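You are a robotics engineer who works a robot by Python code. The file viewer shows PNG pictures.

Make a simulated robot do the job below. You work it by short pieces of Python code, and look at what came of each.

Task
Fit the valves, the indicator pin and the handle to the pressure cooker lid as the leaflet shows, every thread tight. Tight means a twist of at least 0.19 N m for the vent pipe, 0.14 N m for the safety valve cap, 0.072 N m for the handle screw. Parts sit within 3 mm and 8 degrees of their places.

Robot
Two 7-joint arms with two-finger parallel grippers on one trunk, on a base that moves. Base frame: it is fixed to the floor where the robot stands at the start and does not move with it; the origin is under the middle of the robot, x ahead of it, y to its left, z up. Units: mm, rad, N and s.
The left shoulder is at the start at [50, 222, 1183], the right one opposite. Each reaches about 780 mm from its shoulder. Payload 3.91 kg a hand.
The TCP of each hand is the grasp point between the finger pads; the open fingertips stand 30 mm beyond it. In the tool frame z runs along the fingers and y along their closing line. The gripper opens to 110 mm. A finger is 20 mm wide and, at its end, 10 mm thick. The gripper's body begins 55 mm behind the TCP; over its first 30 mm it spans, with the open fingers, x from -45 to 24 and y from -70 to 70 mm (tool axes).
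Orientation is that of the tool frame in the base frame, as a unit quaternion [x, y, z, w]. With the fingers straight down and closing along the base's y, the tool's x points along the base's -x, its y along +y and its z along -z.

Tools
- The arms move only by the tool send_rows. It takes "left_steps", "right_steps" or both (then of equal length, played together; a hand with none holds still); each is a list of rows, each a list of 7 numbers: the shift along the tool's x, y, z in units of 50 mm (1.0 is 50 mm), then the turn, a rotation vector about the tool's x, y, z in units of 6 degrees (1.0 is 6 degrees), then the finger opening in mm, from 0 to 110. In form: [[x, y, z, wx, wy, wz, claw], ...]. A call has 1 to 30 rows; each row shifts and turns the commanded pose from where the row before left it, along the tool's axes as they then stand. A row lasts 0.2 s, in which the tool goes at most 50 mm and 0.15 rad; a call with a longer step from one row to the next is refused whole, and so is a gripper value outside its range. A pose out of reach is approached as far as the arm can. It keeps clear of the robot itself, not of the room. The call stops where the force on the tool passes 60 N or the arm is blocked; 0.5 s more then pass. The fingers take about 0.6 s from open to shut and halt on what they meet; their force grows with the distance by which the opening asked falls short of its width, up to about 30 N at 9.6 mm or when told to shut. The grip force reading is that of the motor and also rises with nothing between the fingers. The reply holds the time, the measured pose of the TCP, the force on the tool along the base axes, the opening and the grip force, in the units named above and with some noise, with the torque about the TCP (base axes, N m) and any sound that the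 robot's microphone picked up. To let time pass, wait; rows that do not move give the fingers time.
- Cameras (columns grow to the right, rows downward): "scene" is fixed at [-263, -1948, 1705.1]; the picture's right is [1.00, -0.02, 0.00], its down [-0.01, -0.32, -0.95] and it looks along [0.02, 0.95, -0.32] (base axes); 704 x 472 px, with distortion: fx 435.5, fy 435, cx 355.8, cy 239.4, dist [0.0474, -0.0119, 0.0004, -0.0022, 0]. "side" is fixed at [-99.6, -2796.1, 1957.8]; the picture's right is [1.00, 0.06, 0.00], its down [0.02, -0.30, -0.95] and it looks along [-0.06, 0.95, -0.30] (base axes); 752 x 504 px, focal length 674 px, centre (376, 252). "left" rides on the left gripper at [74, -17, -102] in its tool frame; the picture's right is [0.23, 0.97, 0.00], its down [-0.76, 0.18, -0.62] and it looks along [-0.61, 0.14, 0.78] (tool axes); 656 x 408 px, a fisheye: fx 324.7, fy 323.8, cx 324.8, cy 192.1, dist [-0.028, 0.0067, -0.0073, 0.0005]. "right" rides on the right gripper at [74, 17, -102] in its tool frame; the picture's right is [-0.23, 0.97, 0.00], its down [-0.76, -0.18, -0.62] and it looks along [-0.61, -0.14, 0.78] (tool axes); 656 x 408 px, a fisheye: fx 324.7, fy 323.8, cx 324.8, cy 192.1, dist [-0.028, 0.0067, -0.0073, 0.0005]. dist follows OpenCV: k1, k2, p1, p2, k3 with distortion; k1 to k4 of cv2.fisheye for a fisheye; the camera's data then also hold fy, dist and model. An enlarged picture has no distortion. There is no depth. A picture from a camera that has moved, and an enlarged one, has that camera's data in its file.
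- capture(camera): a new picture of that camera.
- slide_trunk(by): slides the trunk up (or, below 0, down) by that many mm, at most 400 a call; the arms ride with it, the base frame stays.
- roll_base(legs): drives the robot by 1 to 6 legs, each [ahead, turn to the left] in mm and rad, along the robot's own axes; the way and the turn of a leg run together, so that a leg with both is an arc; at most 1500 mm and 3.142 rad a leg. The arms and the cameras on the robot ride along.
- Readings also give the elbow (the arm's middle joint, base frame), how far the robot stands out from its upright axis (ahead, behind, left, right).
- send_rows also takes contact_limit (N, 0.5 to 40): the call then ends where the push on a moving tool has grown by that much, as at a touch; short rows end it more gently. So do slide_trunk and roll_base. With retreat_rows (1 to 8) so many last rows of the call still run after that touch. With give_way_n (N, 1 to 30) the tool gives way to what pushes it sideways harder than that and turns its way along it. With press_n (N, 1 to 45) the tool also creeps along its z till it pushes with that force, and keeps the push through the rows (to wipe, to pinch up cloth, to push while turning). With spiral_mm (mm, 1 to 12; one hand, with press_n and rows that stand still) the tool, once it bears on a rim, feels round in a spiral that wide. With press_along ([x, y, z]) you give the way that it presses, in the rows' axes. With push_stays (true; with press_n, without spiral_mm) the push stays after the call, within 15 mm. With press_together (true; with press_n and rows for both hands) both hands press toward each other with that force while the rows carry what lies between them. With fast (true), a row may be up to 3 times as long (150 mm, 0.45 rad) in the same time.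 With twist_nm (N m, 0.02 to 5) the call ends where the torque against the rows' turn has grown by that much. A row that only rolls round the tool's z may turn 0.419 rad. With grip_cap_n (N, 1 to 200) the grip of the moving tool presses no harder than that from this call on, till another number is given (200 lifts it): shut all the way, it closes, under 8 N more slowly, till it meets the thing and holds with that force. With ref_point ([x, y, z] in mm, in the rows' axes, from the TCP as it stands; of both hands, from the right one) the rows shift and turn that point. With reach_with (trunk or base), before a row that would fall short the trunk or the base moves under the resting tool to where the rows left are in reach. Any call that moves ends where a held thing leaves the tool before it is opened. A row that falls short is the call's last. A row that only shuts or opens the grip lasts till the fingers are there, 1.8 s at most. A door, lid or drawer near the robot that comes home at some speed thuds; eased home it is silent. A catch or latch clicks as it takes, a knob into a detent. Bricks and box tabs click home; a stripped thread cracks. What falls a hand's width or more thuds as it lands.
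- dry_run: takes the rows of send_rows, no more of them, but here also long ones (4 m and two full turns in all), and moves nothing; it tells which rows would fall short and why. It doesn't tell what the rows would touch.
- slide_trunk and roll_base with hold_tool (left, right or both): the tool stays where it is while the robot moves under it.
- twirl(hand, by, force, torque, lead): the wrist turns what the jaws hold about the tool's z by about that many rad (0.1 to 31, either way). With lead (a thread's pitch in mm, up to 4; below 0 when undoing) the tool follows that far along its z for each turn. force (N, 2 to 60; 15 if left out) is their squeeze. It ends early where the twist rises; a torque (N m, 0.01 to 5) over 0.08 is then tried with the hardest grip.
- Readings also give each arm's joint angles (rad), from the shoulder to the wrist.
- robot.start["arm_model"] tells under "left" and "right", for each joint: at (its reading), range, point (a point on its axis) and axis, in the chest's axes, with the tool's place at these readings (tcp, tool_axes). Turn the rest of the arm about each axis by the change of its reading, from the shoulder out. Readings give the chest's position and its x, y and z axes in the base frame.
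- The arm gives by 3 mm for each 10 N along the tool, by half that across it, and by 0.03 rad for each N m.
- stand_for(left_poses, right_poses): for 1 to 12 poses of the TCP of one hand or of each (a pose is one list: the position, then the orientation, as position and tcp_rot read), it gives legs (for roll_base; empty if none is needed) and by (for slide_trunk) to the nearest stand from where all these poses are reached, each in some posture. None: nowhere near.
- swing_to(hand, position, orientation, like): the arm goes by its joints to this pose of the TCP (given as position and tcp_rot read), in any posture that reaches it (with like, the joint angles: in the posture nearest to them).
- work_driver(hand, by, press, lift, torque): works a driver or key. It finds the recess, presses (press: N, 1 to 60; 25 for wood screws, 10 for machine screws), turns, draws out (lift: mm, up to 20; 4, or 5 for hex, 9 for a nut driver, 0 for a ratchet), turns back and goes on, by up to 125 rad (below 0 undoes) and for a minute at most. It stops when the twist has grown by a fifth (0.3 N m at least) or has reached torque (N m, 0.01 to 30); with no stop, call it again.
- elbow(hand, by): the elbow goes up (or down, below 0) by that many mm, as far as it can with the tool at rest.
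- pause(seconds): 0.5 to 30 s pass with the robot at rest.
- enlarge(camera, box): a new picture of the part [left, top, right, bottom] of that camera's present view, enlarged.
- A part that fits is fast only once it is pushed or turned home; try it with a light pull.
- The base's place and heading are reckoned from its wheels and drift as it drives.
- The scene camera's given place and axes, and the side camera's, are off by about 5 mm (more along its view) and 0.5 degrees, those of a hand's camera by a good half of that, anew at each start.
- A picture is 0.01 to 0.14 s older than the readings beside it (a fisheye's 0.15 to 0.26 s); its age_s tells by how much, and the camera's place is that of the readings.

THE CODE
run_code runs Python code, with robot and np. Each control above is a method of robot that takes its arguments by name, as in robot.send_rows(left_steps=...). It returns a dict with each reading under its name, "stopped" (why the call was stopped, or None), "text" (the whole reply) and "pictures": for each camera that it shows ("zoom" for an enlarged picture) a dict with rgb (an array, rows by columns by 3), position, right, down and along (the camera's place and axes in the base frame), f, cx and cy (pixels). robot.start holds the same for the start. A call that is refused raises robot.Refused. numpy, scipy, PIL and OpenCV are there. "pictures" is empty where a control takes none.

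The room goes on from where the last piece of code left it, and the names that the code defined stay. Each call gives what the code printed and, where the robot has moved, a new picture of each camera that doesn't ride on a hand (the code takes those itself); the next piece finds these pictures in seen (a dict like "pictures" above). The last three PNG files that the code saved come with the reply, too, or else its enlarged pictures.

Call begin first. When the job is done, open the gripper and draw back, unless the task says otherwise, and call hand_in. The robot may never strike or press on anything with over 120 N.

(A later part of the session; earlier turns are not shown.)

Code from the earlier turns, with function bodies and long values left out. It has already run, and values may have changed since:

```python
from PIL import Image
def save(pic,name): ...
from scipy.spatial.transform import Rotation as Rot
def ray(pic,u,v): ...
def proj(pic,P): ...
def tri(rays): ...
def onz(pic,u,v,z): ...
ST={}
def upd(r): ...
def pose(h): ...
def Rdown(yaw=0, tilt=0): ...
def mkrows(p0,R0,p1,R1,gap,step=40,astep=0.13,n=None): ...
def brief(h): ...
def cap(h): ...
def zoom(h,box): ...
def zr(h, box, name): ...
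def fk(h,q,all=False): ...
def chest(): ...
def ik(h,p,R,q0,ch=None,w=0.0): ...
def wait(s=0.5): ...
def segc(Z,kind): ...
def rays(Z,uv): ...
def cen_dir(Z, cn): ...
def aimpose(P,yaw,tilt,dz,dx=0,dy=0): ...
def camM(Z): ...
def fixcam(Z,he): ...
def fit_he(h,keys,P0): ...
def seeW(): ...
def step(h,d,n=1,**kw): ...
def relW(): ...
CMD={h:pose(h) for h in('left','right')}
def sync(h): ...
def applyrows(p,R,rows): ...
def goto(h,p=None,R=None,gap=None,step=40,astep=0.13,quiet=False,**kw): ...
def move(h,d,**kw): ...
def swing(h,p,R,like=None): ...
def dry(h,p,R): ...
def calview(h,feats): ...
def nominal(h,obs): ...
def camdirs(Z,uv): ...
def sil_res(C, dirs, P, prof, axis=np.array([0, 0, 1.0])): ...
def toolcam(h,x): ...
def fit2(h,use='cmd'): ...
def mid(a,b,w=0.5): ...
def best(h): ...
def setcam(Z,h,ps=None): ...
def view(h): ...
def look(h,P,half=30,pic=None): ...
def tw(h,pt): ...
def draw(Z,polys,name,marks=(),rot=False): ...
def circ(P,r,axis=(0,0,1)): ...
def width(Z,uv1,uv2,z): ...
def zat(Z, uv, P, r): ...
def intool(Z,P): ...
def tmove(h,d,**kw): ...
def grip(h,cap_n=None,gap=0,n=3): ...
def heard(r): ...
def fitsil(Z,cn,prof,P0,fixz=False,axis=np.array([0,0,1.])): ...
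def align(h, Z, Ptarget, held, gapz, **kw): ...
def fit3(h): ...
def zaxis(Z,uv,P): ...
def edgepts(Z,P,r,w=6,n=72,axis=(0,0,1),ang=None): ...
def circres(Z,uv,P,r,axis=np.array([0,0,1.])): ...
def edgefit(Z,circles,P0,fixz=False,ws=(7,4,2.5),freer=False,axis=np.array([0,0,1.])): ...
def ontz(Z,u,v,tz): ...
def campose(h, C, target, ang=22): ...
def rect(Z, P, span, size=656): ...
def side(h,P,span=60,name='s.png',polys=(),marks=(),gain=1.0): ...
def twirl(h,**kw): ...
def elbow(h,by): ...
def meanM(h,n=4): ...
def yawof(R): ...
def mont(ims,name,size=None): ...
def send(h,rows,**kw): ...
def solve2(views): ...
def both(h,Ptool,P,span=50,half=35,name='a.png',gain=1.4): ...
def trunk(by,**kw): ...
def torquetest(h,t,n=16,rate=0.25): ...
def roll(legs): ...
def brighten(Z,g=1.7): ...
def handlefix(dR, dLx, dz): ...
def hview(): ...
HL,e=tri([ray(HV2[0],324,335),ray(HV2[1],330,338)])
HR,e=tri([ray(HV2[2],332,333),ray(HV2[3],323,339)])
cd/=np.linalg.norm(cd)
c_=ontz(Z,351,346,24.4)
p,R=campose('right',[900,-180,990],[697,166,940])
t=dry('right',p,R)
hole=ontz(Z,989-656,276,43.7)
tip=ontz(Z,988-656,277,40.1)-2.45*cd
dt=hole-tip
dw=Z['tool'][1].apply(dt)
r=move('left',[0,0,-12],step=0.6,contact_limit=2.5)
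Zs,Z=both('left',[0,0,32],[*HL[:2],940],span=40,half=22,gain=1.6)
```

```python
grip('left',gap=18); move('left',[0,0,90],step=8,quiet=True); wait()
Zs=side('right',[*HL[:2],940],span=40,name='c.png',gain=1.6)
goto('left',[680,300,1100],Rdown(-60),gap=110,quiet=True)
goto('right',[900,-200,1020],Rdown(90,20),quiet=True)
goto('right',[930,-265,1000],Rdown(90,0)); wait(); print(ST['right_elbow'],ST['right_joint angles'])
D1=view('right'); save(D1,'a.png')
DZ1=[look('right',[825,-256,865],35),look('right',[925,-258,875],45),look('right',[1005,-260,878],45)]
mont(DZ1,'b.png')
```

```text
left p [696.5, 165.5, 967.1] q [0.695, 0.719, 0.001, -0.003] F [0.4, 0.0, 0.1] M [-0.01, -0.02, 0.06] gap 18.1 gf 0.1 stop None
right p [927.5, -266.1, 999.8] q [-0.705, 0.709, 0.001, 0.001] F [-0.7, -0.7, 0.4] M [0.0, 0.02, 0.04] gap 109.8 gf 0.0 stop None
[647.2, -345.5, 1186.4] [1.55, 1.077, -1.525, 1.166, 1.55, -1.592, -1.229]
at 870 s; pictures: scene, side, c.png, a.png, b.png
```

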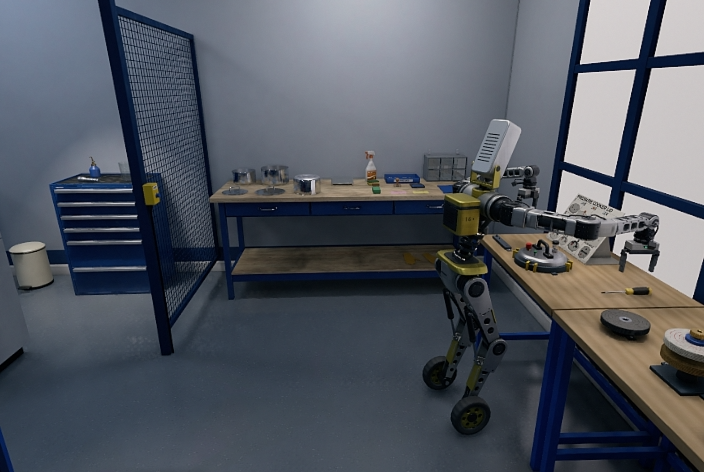

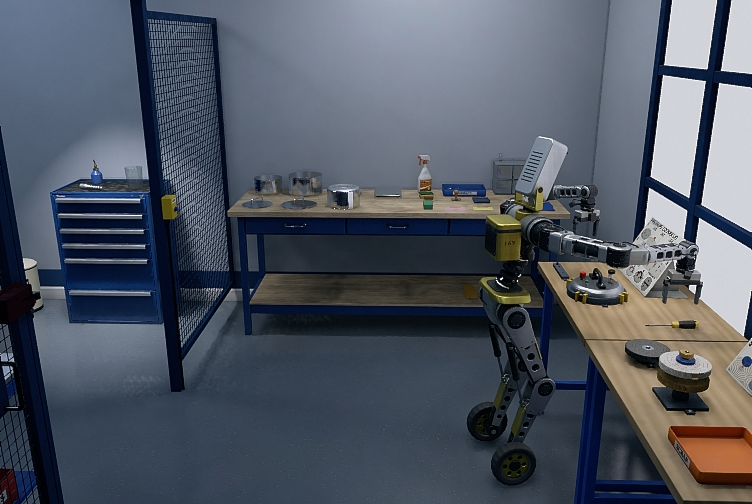

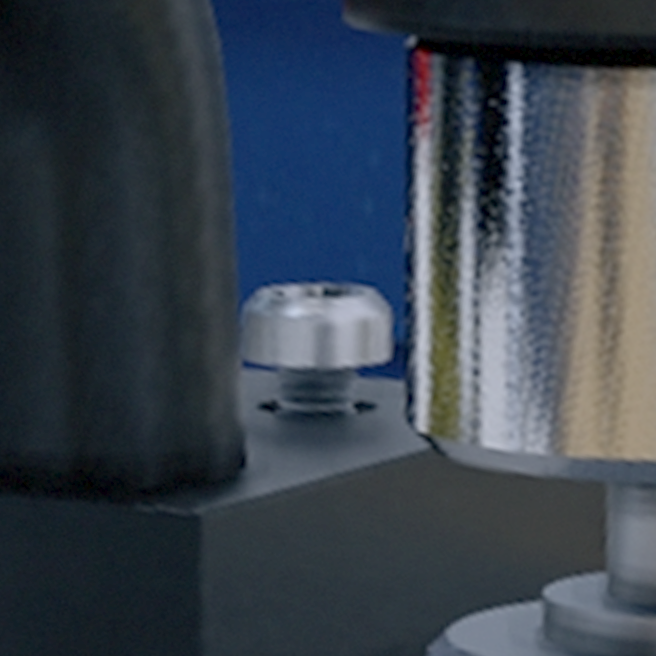

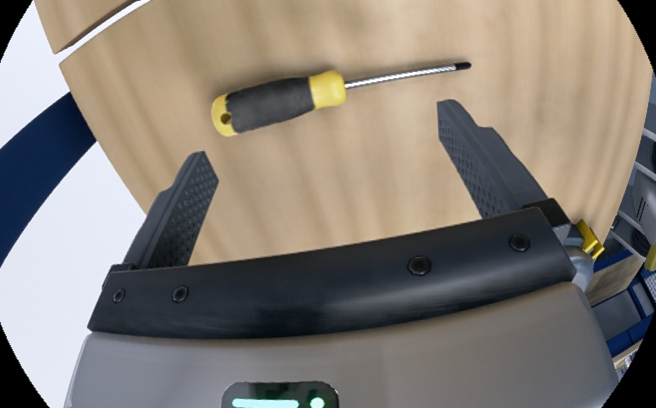

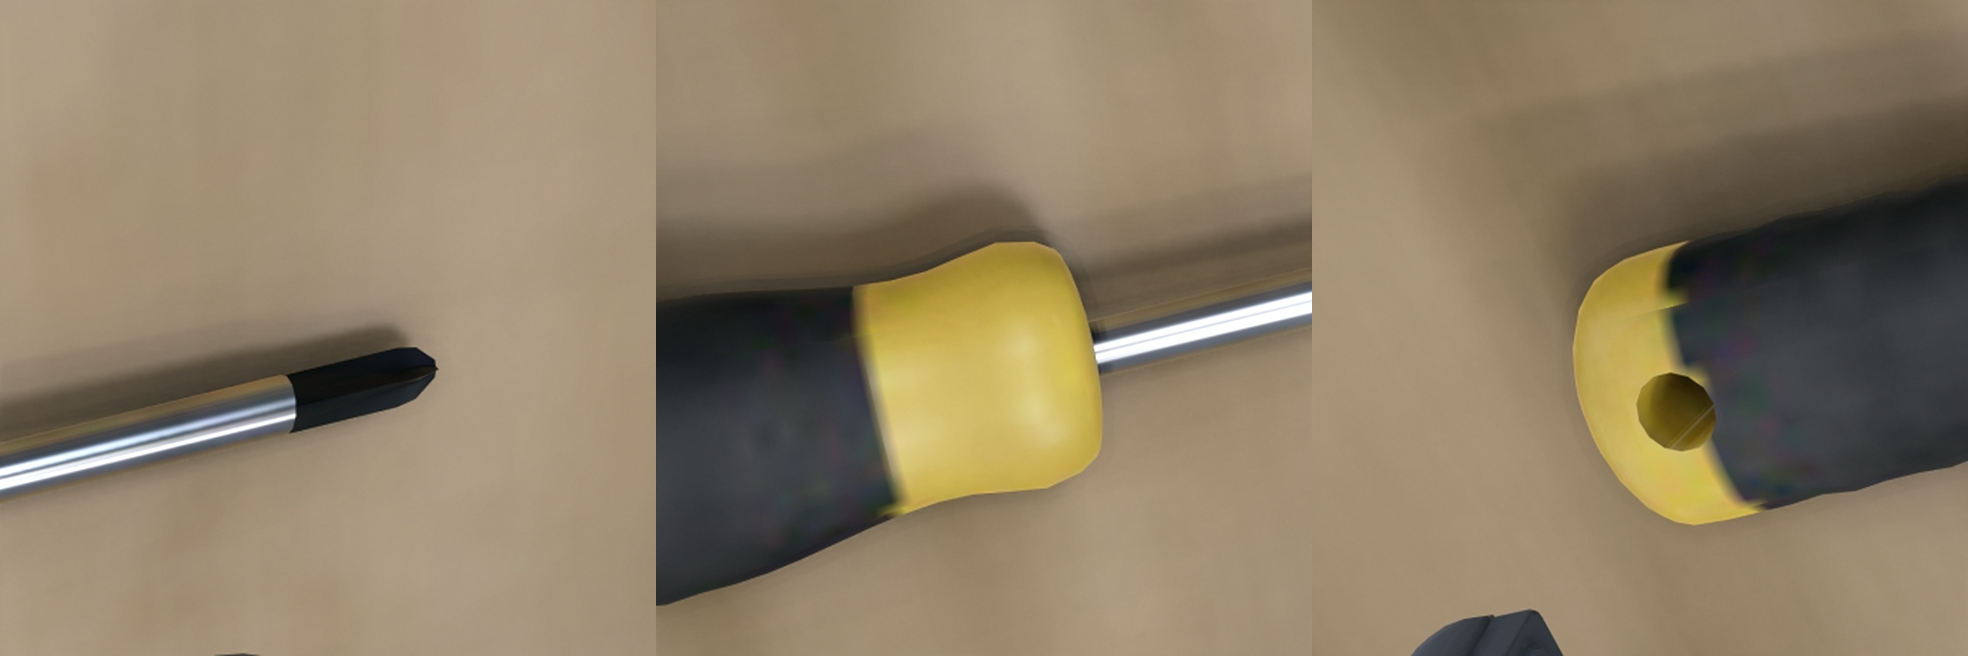

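```python
p,R=campose('right',[915,-480,1010],[920,-258,875]); t=dry('right',p,R); print(p,t)
goto('right',p,R); wait(); print(ST['right_elbow'],ST['right_joint angles'])
D2=view('right'); save(D2,'a.png')
DZ2=[look('right',[825,-256,865],35),look('right',[925,-258,875],45),look('right',[1005,-260,878],45)]
mont(DZ2,'b.png')
```

```text
[ 936.43 -361.66  973.51] right hand would fall short: row 5 (row 5: the arm is stretched; short by 18.0 mm and 0.105 rad; no clear posture reaches the last pose from here; it does with the base 100.0 mm ahead and 0.0 to the left; it does with the tool turned by [-0.017, -0.419, -0.314] rad about the base axes; with reach_with the robot looks for a place from which the rows are in reach)
!! off command [-2.73 15.36  5.19] [ 0.  -0.1  0. ]
right p [933.7, -346.3, 978.7] q [-0.675, 0.688, 0.186, 0.19] F [0.3, -1.1, 0.3] M [-0.01, 0.0, 0.01] gap 109.8 gf 0.2 stop None
[686.2, -292.3, 1162.4] [1.449, 0.871, -1.351, 0.148, 1.918, -1.747, -2.002]
at 872 s; pictures: scene, side, a.png, b.png
```

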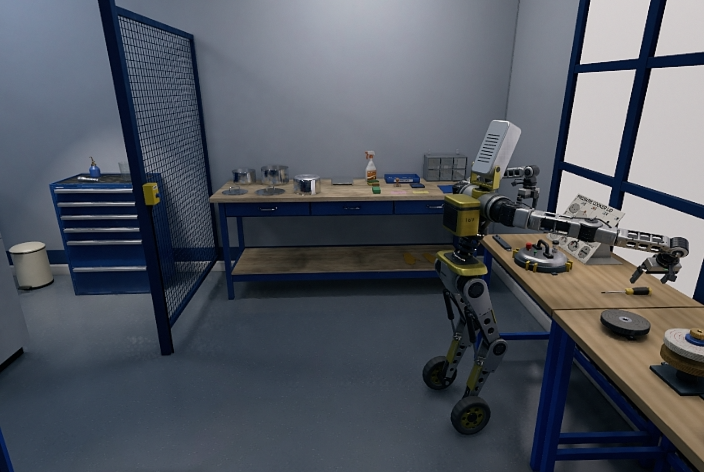

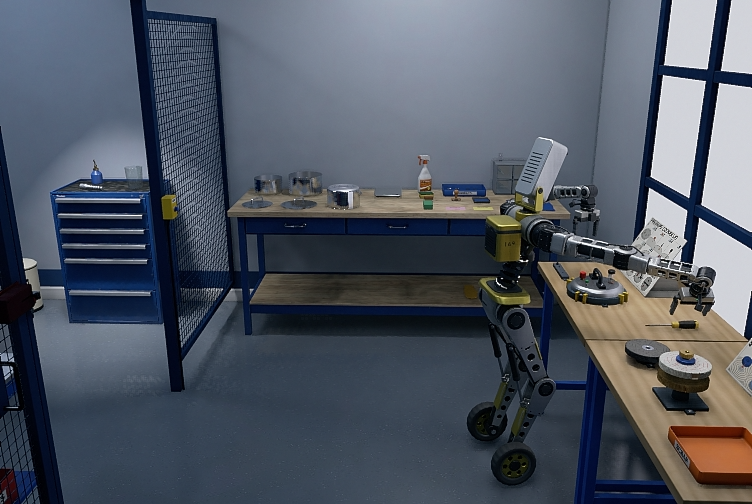

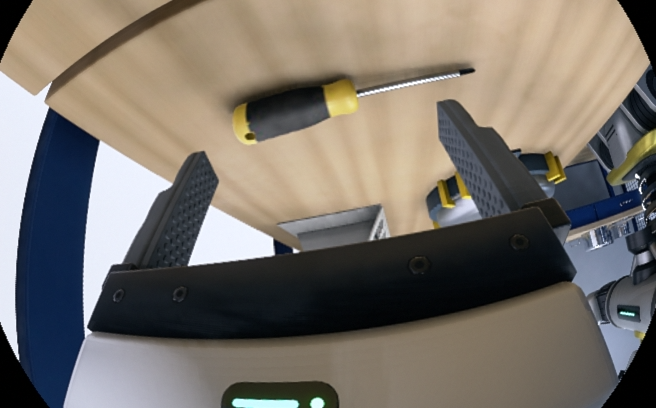

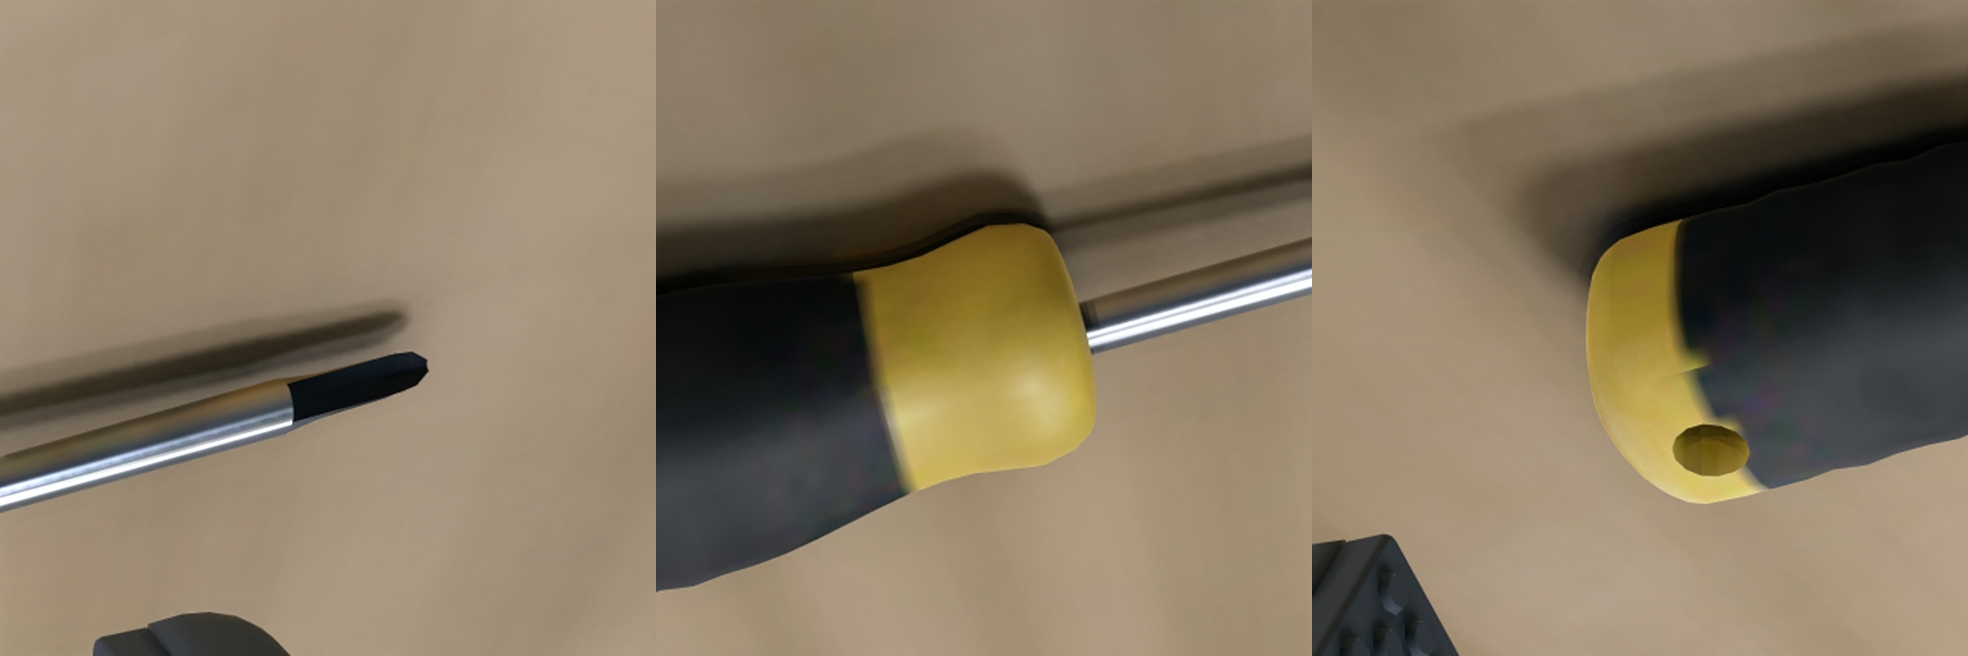

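```python
goto('right',[930,-280,1010],Rdown(90,0),quiet=True)
DT,e=tri([ray(DZ1[0],437,368),ray(DZ2[0],428,366)]); print('tip',DT,e)
DC,e=tri([ray(DZ1[1],440,348),ray(DZ2[1],431,328)]); print('collar',DC,e)
DA=(DC-DT)/np.linalg.norm(DC-DT); print(DA,np.degrees(np.arctan2(DA[1],DA[0])),np.degrees(np.arcsin(DA[2])))
def onaxis(Z,uv,P,a):
    o,d=ray(Z,*uv); n=np.cross(d,a); n/=np.linalg.norm(n); dist=(o-P)@n
    s=np.linalg.lstsq(np.c_[a,-d],o-P,rcond=None)[0]; return round(s[0],1),round(dist,1)
print('v1',[onaxis(DZ1[1],uv,DT,DA) for uv in [(370,241),(392,488),(200,287),(250,513),(0,301),(0,604)]],[onaxis(DZ1[2],uv,DT,DA) for uv in [(655,181),(655,461),(500,213),(545,490),(376,241),(446,512),(290,272),(380,524),(263,385)]])
print('v2',[onaxis(DZ2[1],uv,DT,DA) for uv in [(360,223),(388,464),(198,272),(262,491),(0,294),(0,590)]],[onaxis(DZ2[2],uv,DT,DA) for uv in [(655,143),(655,436),(500,182),(555,464),(370,220),(455,489),(303,241),(392,503),(278,372)]])
print('hole',tri([ray(DZ1[2],364,412),ray(DZ2[2],399,450)]))
```

```text
tip [ 810.48 -252.76  867.32] [0.25, 0.25]
collar [ 912.42 -254.55  873.19] [0.33, 0.33]
[ 1.   -0.02  0.06] -1.0073108135406985 3.3003012802794323
v1 [(np.float64(107.7), np.float64(12.6)), (np.float64(110.8), np.float64(-13.6)), (np.float64(127.1), np.float64(12.2)), (np.float64(127.2), np.float64(-12.7)), (np.float64(149.0), np.float64(15.7)), (np.float64(157.9), np.float64(-16.2))] [(np.float64(154.1), np.float64(15.1)), (np.float64(163.0), np.float64(-16.3)), (np.float64(173.1), np.float64(15.8)), (np.float64(177.3), np.float64(-16.7)), (np.float64(188.5), np.float64(16.0)), (np.float64(190.2), np.float64(-16.6)), (np.float64(199.8), np.float64(15.0)), (np.float64(198.8), np.float64(-16.2)), (np.float64(207.8), np.float64(3.1))]
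v2 [(np.float64(107.1), np.float64(13.4)), (np.float64(110.3), np.float64(-13.7)), (np.float64(126.5), np.float64(13.1)), (np.float64(125.6), np.float64(-12.9)), (np.float64(149.6), np.float64(16.8)), (np.float64(159.5), np.float64(-16.1))] [(np.float64(152.0), np.float64(16.4)), (np.float64(162.0), np.float64(-16.8)), (np.float64(171.4), np.float64(17.1)), (np.float64(175.2), np.float64(-17.0)), (np.float64(188.2), np.float64(17.0)), (np.float64(188.5), np.float64(-16.7)), (np.float64(197.0), np.float64(16.8)), (np.float64(196.8), np.float64(-16.4)), (np.float64(205.8), np.float64(2.7))]
hole (array([1000.55, -258.72,  892.67]), [0.44, 0.44])
at 874 s; pictures: scene, side
```

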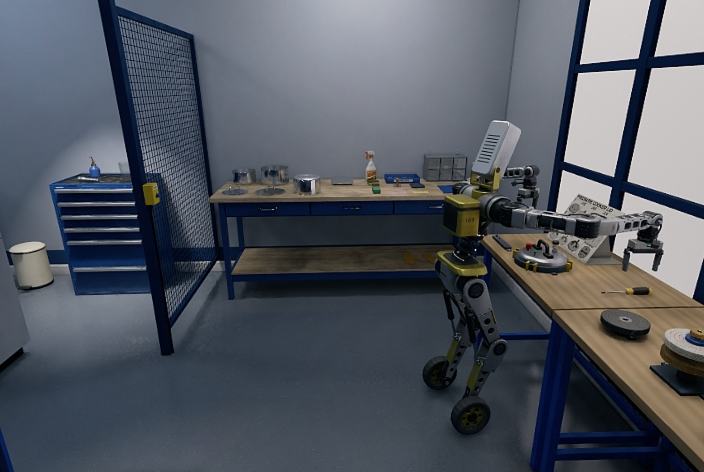

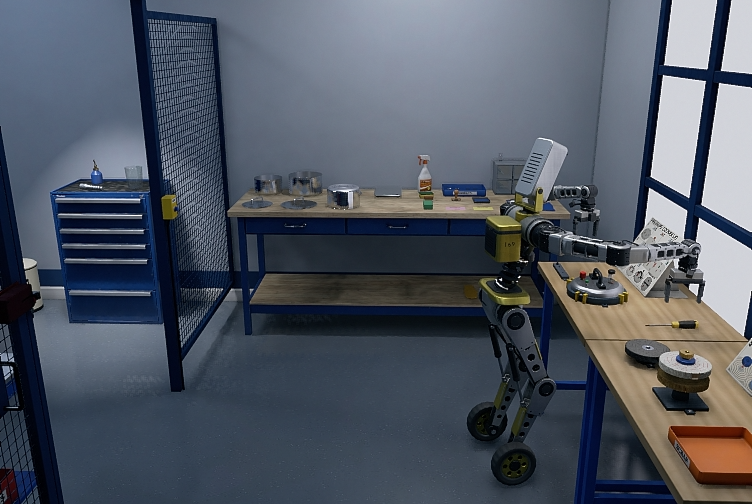

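```python
DT0=DT.copy(); DA0=DA.copy()
Pg=DT+DA*124; Rg=Rdown(-1)
goto('right',[*Pg[:2],970],Rg,gap=50,quiet=True)
goto('right',[*Pg[:2],894],step=10); wait(); print(ST['right_elbow'],ST['right_joint angles'])
pic=view('right'); draw(pic,[[DT,DT+DA*206]],'a.png')
Z=look('right',DT+DA*112,60); draw(Z,[[DT+DA*60,DT+DA*160],circ(DC,3,DA),tw('right',[[30,0,19.4],[-30,0,19.4]])],'b.png')
```

```text
right p [933.5, -255.0, 892.9] q [0.011, 1.0, -0.001, -0.001] F [-0.3, 0.7, 0.4] M [-0.01, 0.05, -0.02] gap 49.6 gf 0.1 stop None
[662.7, -324.7, 1144.3] [1.325, 0.997, -1.531, 1.072, 1.532, -1.361, 0.347]
at 880 s; pictures: scene, side, a.png, b.png
```

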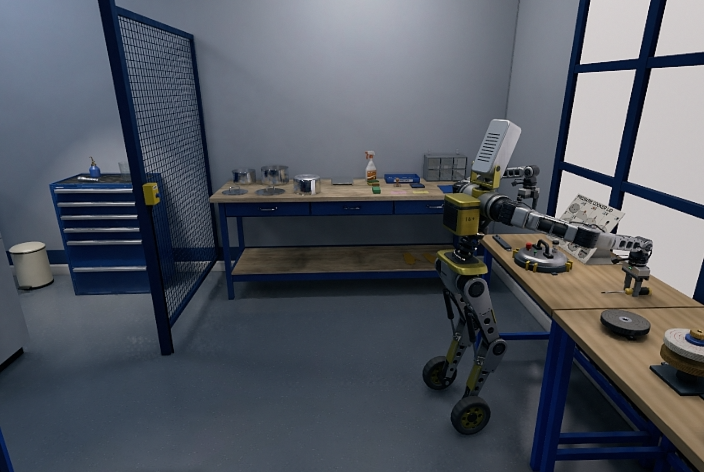

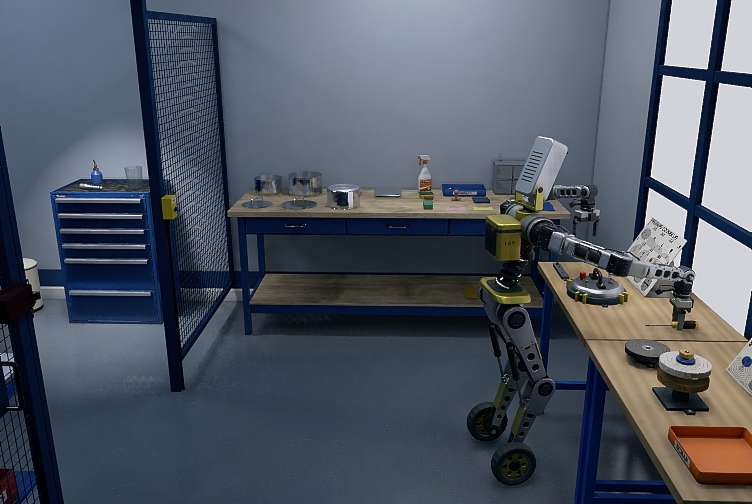

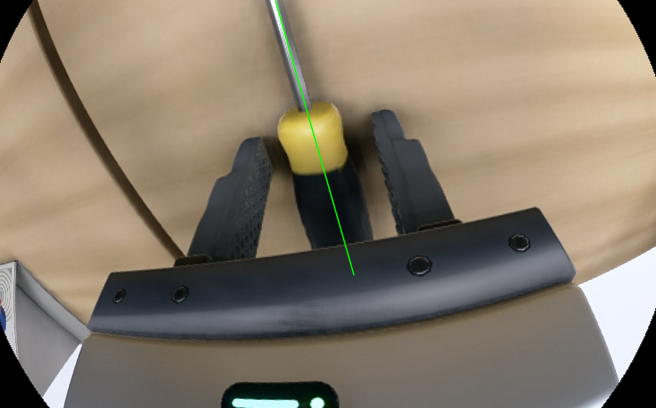

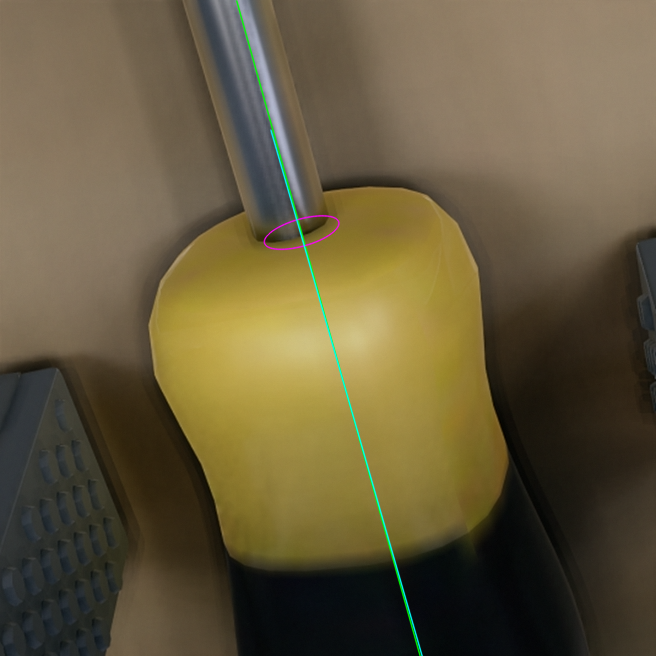

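```python
tmove('right',[0,-1.0,0],gap=36,quiet=True)
grip('right',8); grip('right',200); wait()
PICK=(CMD['right'][0].copy(),CMD['right'][1]); print(PICK[0],best('right')[0])
Zp=look('right',tw('right',[15,0,19]),60); ZpT=view('right')
move('right',[0,0,20],step=4); wait(); brief('right')
Z=look('right',tw('right',[15,0,19]),60); mont([Zp,Z],'b.png')
move('right',[-40,0,130],step=20); wait()
```

```text
right p [934.0, -254.8, 892.2] q [0.011, 1.0, -0.001, -0.001] F [-0.4, 0.6, -0.3] M [0.01, -0.02, 0.0] gap 27.9 gf 8.5 stop None
right p [934.0, -254.8, 892.2] q [0.011, 1.0, -0.001, -0.001] F [0.5, -0.1, 0.2] M [0.01, -0.01, 0.0] gap 27.1 gf 29.4 stop None
[ 934.08 -255.95  893.78] [ 934.04 -255.37  892.99]
right p [934.0, -257.0, 912.9] q [0.011, 1.0, 0.0, 0.0] F [-0.6, -0.8, -0.3] M [0.04, -0.01, 0.02] gap 27.1 gf 29.5 stop None
right p [934.2, -256.8, 912.8] q [0.011, 1.0, -0.001, 0.0] F [0.0, 0.3, -1.4] M [0.04, 0.0, 0.03] gap 27.1 gf 28.8 stop None
right p [895.0, -255.0, 1043.1] q [0.011, 1.0, 0.0, 0.0] F [-0.4, -1.4, -1.0] M [0.01, -0.01, 0.02] gap 27.1 gf 28.7 stop None
at 887 s; pictures: scene, side, b.png
```

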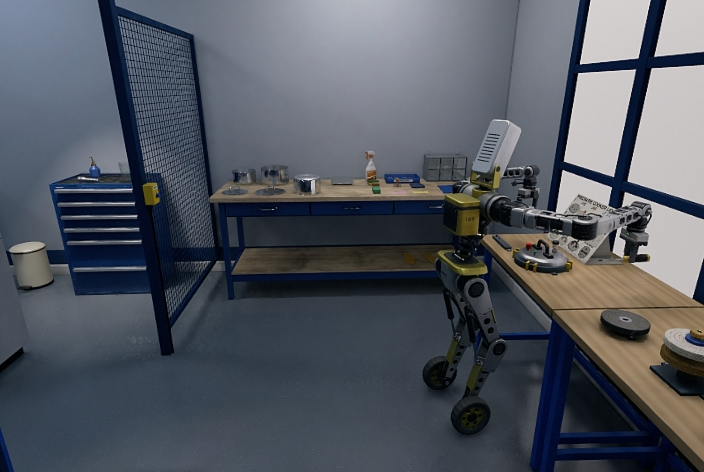

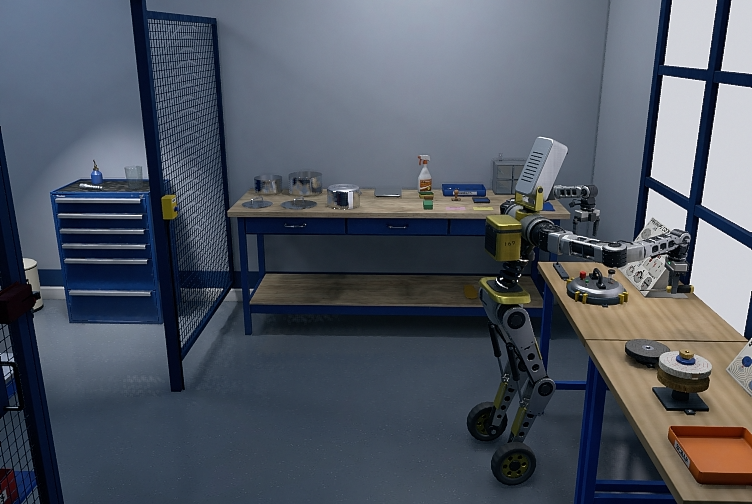

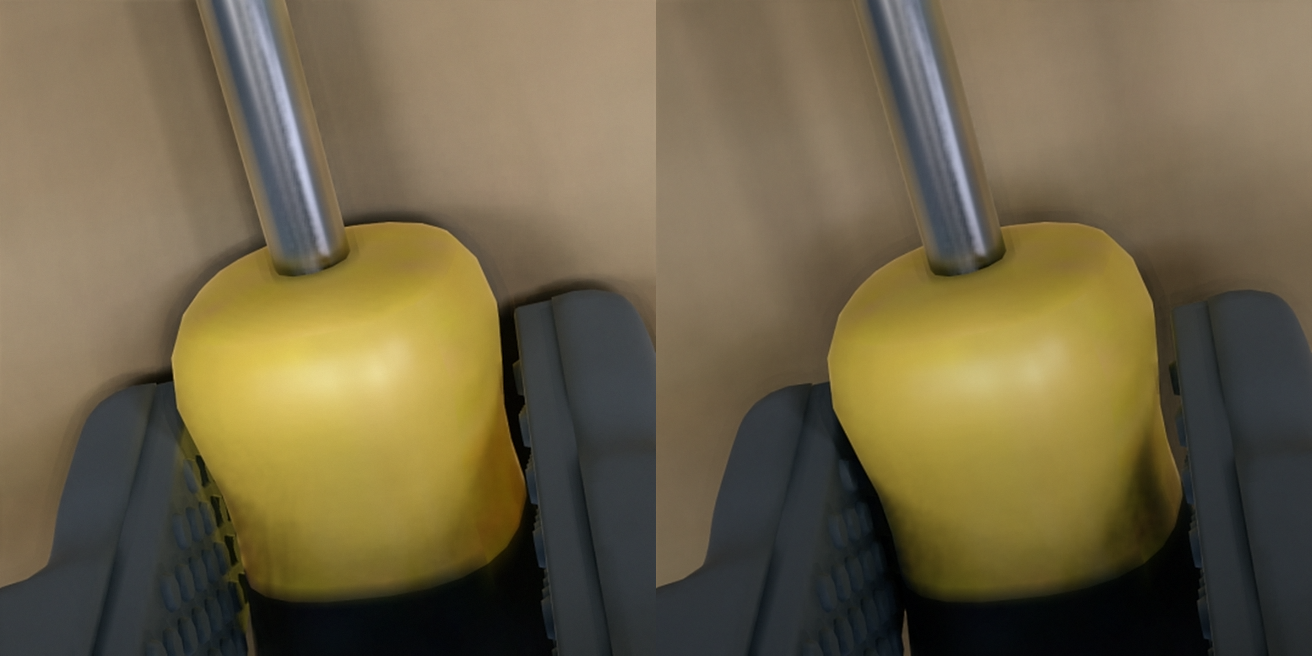

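```python
pR=np.array([934.04,-255.6,893.2]); 
tipR=PICK[1].inv().apply(DT0+[0,-0.8,0]-pR); axR=PICK[1].inv().apply(DA0); print(tipR,axR)
def frame(z,y):
    z=np.array(z,float);z/=np.linalg.norm(z);y=np.array(y,float);y=y-z*(y@z);y/=np.linalg.norm(y);return Rot.from_matrix(np.c_[np.cross(y,z),y,z])
c,Rc=chest(); ch=(c+[0,0,50],Rc)
for pH,yawH in [([680,-30,1125],90),([700,-20,1125],110)]:
    RH=Rdown(yawH); print('R',ik('right',pH,RH,np.array([1.7,0.7,-1.5,1.8,1.7,-1.7,-0.3]),ch,w=1))
    a=RH.apply(axR); pl=np.array(pH)+RH.apply(tipR)+a*178
    for sy in (1,-1):
        Rl=frame(-a,[0,0,sy]); print(sy,pl,'L',ik('left',pl,Rl,np.array([1.2,0.7,-1.2,1.7,2.3,-1.0,-1.3+sy*1.5]),ch,w=1))
for P in (HL,HR): print(ik('left',[*P[:2],1125],Rdown(-70),np.array([1.8,0.3,-1.5,1.5,1.7,-1.7,0]),ch,w=1))
print(ST['left_joint angles'],ST['trunk travel left (down, up)'])
```

```text
[123.58  -0.26  25.91] [-1.    0.   -0.06]
R (array([ 2.  ,  0.95, -1.72,  2.29,  1.89, -1.56, -0.01]), 0.003981601570681214)
1 [ 680.07   24.13 1109.37] L (array([ 0.61,  0.23, -0.85,  1.86,  1.76, -0.92, -2.48]), 0.005873633474463868)
-1 [ 680.07   24.13 1109.37] L (array([ 0.93,  0.42, -1.23,  1.86, -0.97,  0.58, -2.68]), 0.005383405607532438)
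R (array([ 1.98,  0.91, -1.73,  2.2 ,  1.87, -1.56, -0.4 ]), 0.0022269714197100726)
1 [ 681.55   30.89 1109.37] L (array([ 1.02,  0.52, -1.43,  2.11,  0.79, -0.18, -1.28]), 0.001493519716351565)
-1 [ 681.55   30.89 1109.37] L (array([ 1.4 ,  0.5 , -1.82,  2.11, -0.96, -0.23, -2.46]), 0.0021781595533637145)
(array([ 1.92,  0.29, -1.69,  1.77,  1.89, -1.49, -0.02]), 0.0013333015850761488)
(array([ 1.89, -0.18, -1.63,  1.4 ,  1.9 , -1.52,  0.09]), 0.005634673755723293)
[1.719, 0.709, -1.4, 1.922, 1.775, -1.778, -0.051] [-428.0, 54.0]
at 887 s; pictures: none, as the robot has not moved
```

```python
trunk(48)
RH=Rdown(80); pH=np.array([680,-30,1125.])
goto('right',[760,-160,1125],Rdown(60),step=30,quiet=True); goto('right',pH,RH,step=30); print(ST['right_elbow'],ST['right_joint angles'])
wait()
def driverR():
    p,R=best('right'); return p+R.apply(tipR),R.apply(axR)
Tw,Aw=driverR(); Rl=frame(-Aw,[0,0,-1]); pl=Tw+Aw*330
goto('left',[700,300,1130],Rdown(-10),quiet=True)
t=dry('left',pl,Rl); print(pl,t)
if 'every' in t:
    goto('left',pl,Rl,gap=60); wait(); print(ST['left_elbow'],ST['left_joint angles'])
    pic=view('left'); draw(pic,[[Tw,Tw+Aw*206]],'a.png')
```

```text
[330.3, 67.4, 1233.6] [678.8, 300.2, 1145.0] [895.5, -255.5, 1090.5] [510.0, 527.0, 1273.9] [626.1, -361.6, 1244.5]
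right p [680.1, -29.8, 1125.4] q [-0.645, 0.765, -0.002, -0.001] F [0.3, 0.2, -1.9] M [0.01, 0.0, 0.01] gap 27.1 gf 29.3 stop None
[671.9, -314.8, 1261.5] [1.73, 0.949, -1.403, 2.279, 1.836, -1.737, 0.209]
[ 715.2   172.24 1117.92] every row is in reach
left p [715.6, 173.5, 1120.1] q [0.064, 0.723, -0.686, -0.055] F [0.2, 0.4, -0.4] M [-0.01, -0.02, -0.04] gap 61.7 gf 0.1 stop None
[495.5, 498.9, 1099.1] [0.974, 0.607, -1.045, 1.583, 2.543, -1.19, 0.175]
at 898 s; pictures: scene, side, a.png
```

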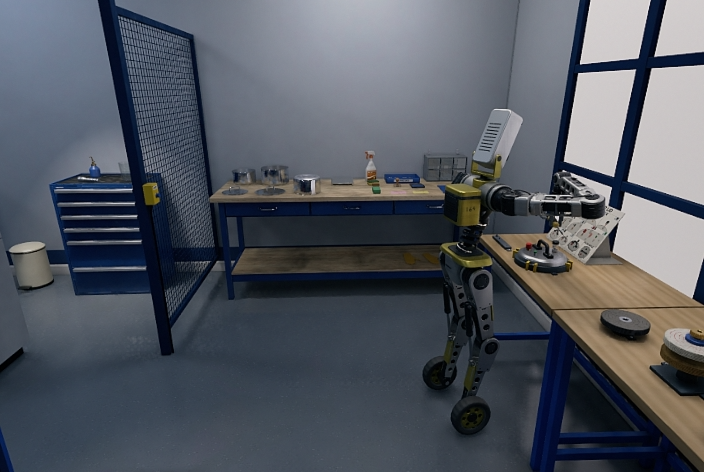

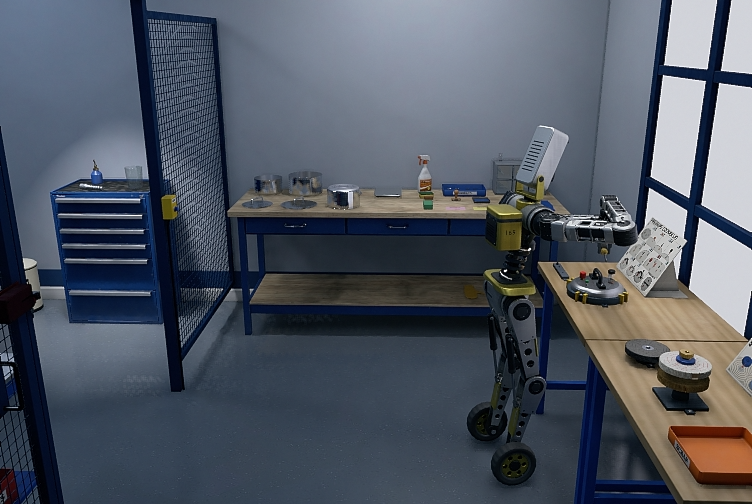

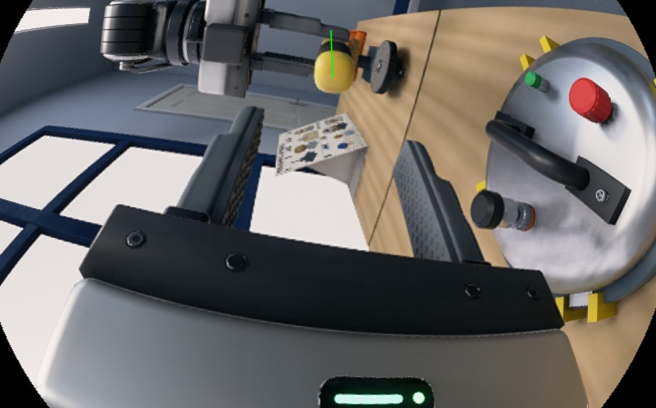

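```python
goto('left',Tw+Aw*250,Rl,step=15,gap=52); wait()
Tw,Aw=driverR()
Za=look('left',Tw+Aw*190,60); draw(brighten(Za,1.4),[[Tw,Tw+Aw*206],circ(Tw+Aw*197,16.3,Aw)],'a.png')
Zb=look('left',Tw+Aw*20,20); draw(brighten(Zb,1.4),[[Tw,Tw+Aw*100]],'b.png',[Tw])
Zc=look('right',Tw+Aw*85,50); draw(Zc,[[Tw+Aw*50,Tw+Aw*110]],'c.png')
mont(['a.png','b.png','c.png'],'a.png'); Image.new('RGB',(8,8)).save('b.png');Image.new('RGB',(8,8)).save('c.png')
```

```text
left p [702.1, 92.2, 1114.6] q [0.061, 0.723, -0.686, -0.057] F [0.3, 0.2, -0.2] M [0.02, -0.03, 0.0] gap 51.8 gf 0.1 stop None
at 900 s; pictures: scene, side, a.png, b.png, c.png
```

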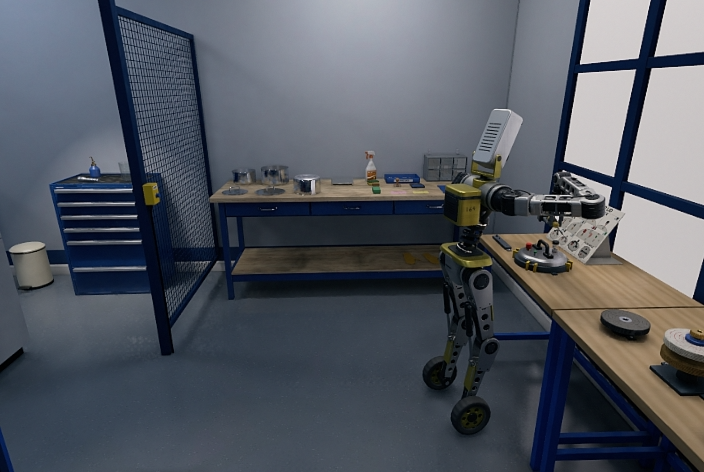

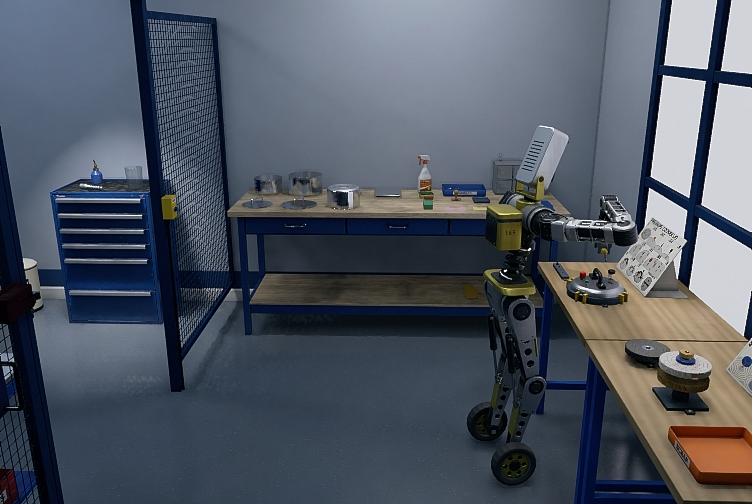

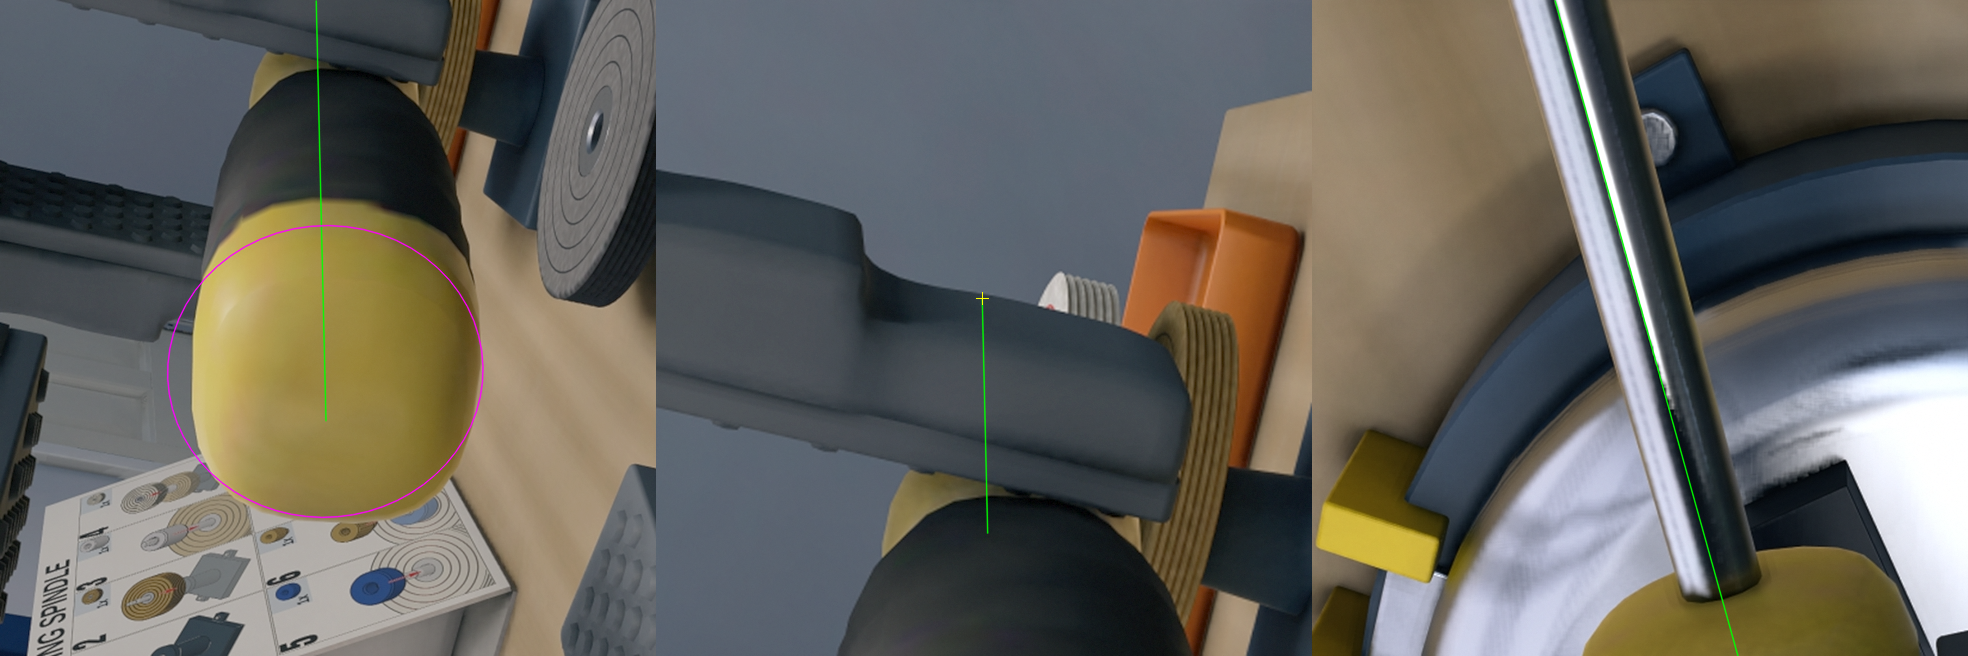

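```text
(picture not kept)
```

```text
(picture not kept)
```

```python
print(brief('left')); print(brief('right'))
print(driverR())
print(pose('left'), CMD['left'])
```

```text
left p [702.0, 92.7, 1114.7] q [0.061, 0.723, -0.686, -0.057] F [-0.1, 0.5, -0.3] M [-0.01, 0.0, 0.0] gap 51.8 gf 0.0 stop None
None
right p [679.9, -31.2, 1124.8] q [-0.644, 0.765, -0.001, 0.0] F [0.3, 0.1, -1.6] M [0.0, 0.02, 0.01] gap 27.1 gf 28.9 stop None
None
(array([ 659.  , -152.39, 1099.14]), array([0.17, 0.98, 0.06]))
(array([ 702. ,   92.7, 1114.7]), Rotation.from_matrix(array([[-0.99,  0.01, -0.17],
                            [ 0.17,  0.05, -0.98],
                            [-0.  , -1.  , -0.05]]))) (array([ 701.67,   93.27, 1113.61]), Rotation.from_matrix(array([[-0.99,  0.01, -0.17],
                            [ 0.17,  0.06, -0.98],
                            [-0.  , -1.  , -0.06]])))
at 900 s; pictures: none, as the robot has not moved
```

```python
Tw,Aw=driverR()
pl,Rl_=CMD['left']
tgt=Tw+Aw*215+Rl_.apply([0,1.0,0])
r=goto('left',tgt,contact_limit=4)
Zr=side('right',Tw+Aw*170,span=160,name='a.png',gain=1.4)
Zl=look('left',Tw+Aw*206,110); save(brighten(Zl['rgb']) if False else Zl['rgb'],'b.png')
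```

```text
left p [697.0, 60.1, 1110.7] q [0.062, 0.723, -0.686, -0.057] F [-0.3, -0.7, 0.2] M [-0.02, -0.02, -0.01] gap 51.8 gf 0.1 stop None
Traceback (most recent call last):
  File "code130", line 6, in <module>
    Zl=look('left',Tw+Aw*206,110); save(brighten(Zl['rgb']) if False else Zl['rgb'],'b.png')
                                   ~~~~^^^^^^^^^^^^^^^^^^^^^^^^^^^^^^^^^^^^^^^^^^^^^^^^^^^^^
  File "code1", line 4, in save
    def save(pic,name): Image.fromarray(np.asarray(pic['rgb']).astype(np.uint8)).save(name)
                                                   ~~~^^^^^^^
IndexError: only integers, slices (`:`), ellipsis (`...`), numpy.newaxis (`None`) and integer or boolean arrays are valid indices
at 902 s; pictures: scene, side, a.png
```

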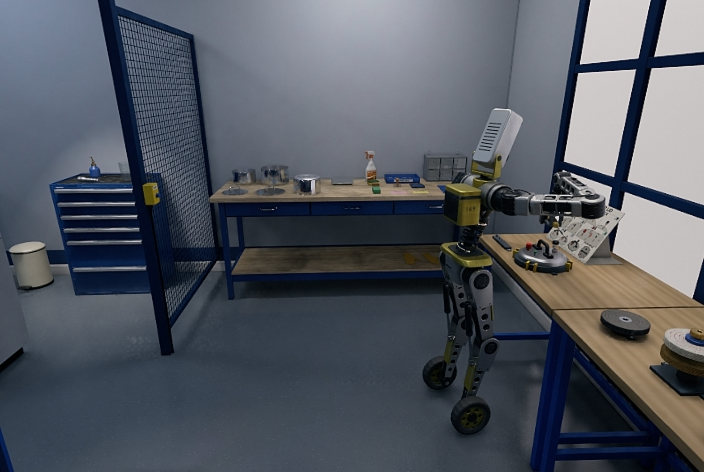

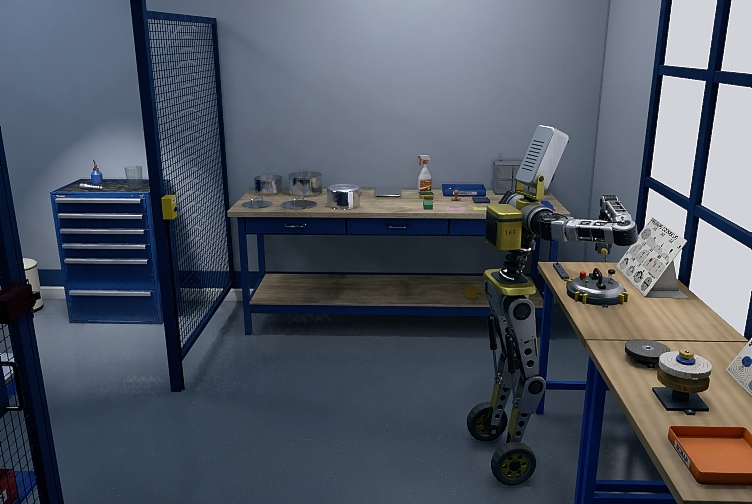

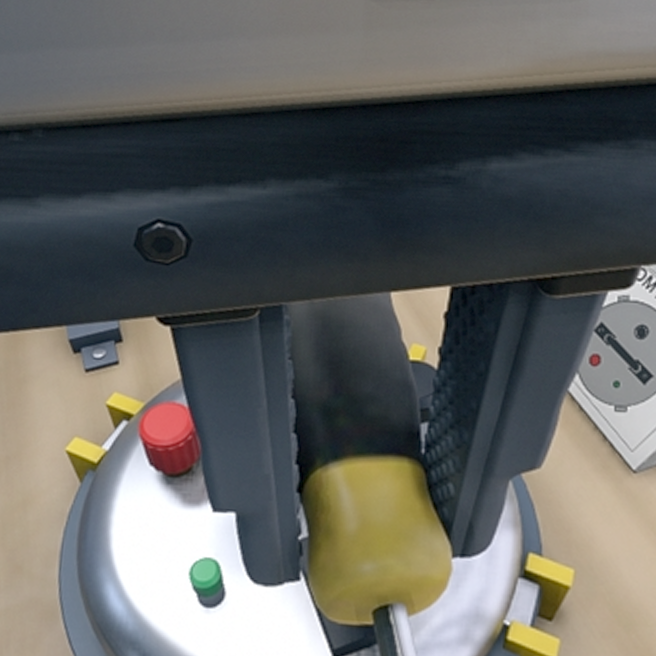

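```python
tgt=Tw+Aw*178+Rl_.apply([0,1.0,0])
r=goto('left',tgt,contact_limit=4)
Zl=look('left',Tw+Aw*170,130); 
pL,RL=best('left')
ax=[Tw+Aw*s for s in np.linspace(0,206,20)]
draw(Zl,[np.array(ax), np.array([pL+RL.apply([0,0,z]) for z in np.linspace(-30,180,20)])],'b.png')
```

```text
left p [691.8, 24.6, 1108.1] q [0.061, 0.723, -0.686, -0.057] F [-0.1, -0.4, -0.5] M [0.01, 0.01, -0.01] gap 51.8 gf 0.0 stop None
at 904 s; pictures: scene, side, b.png
```

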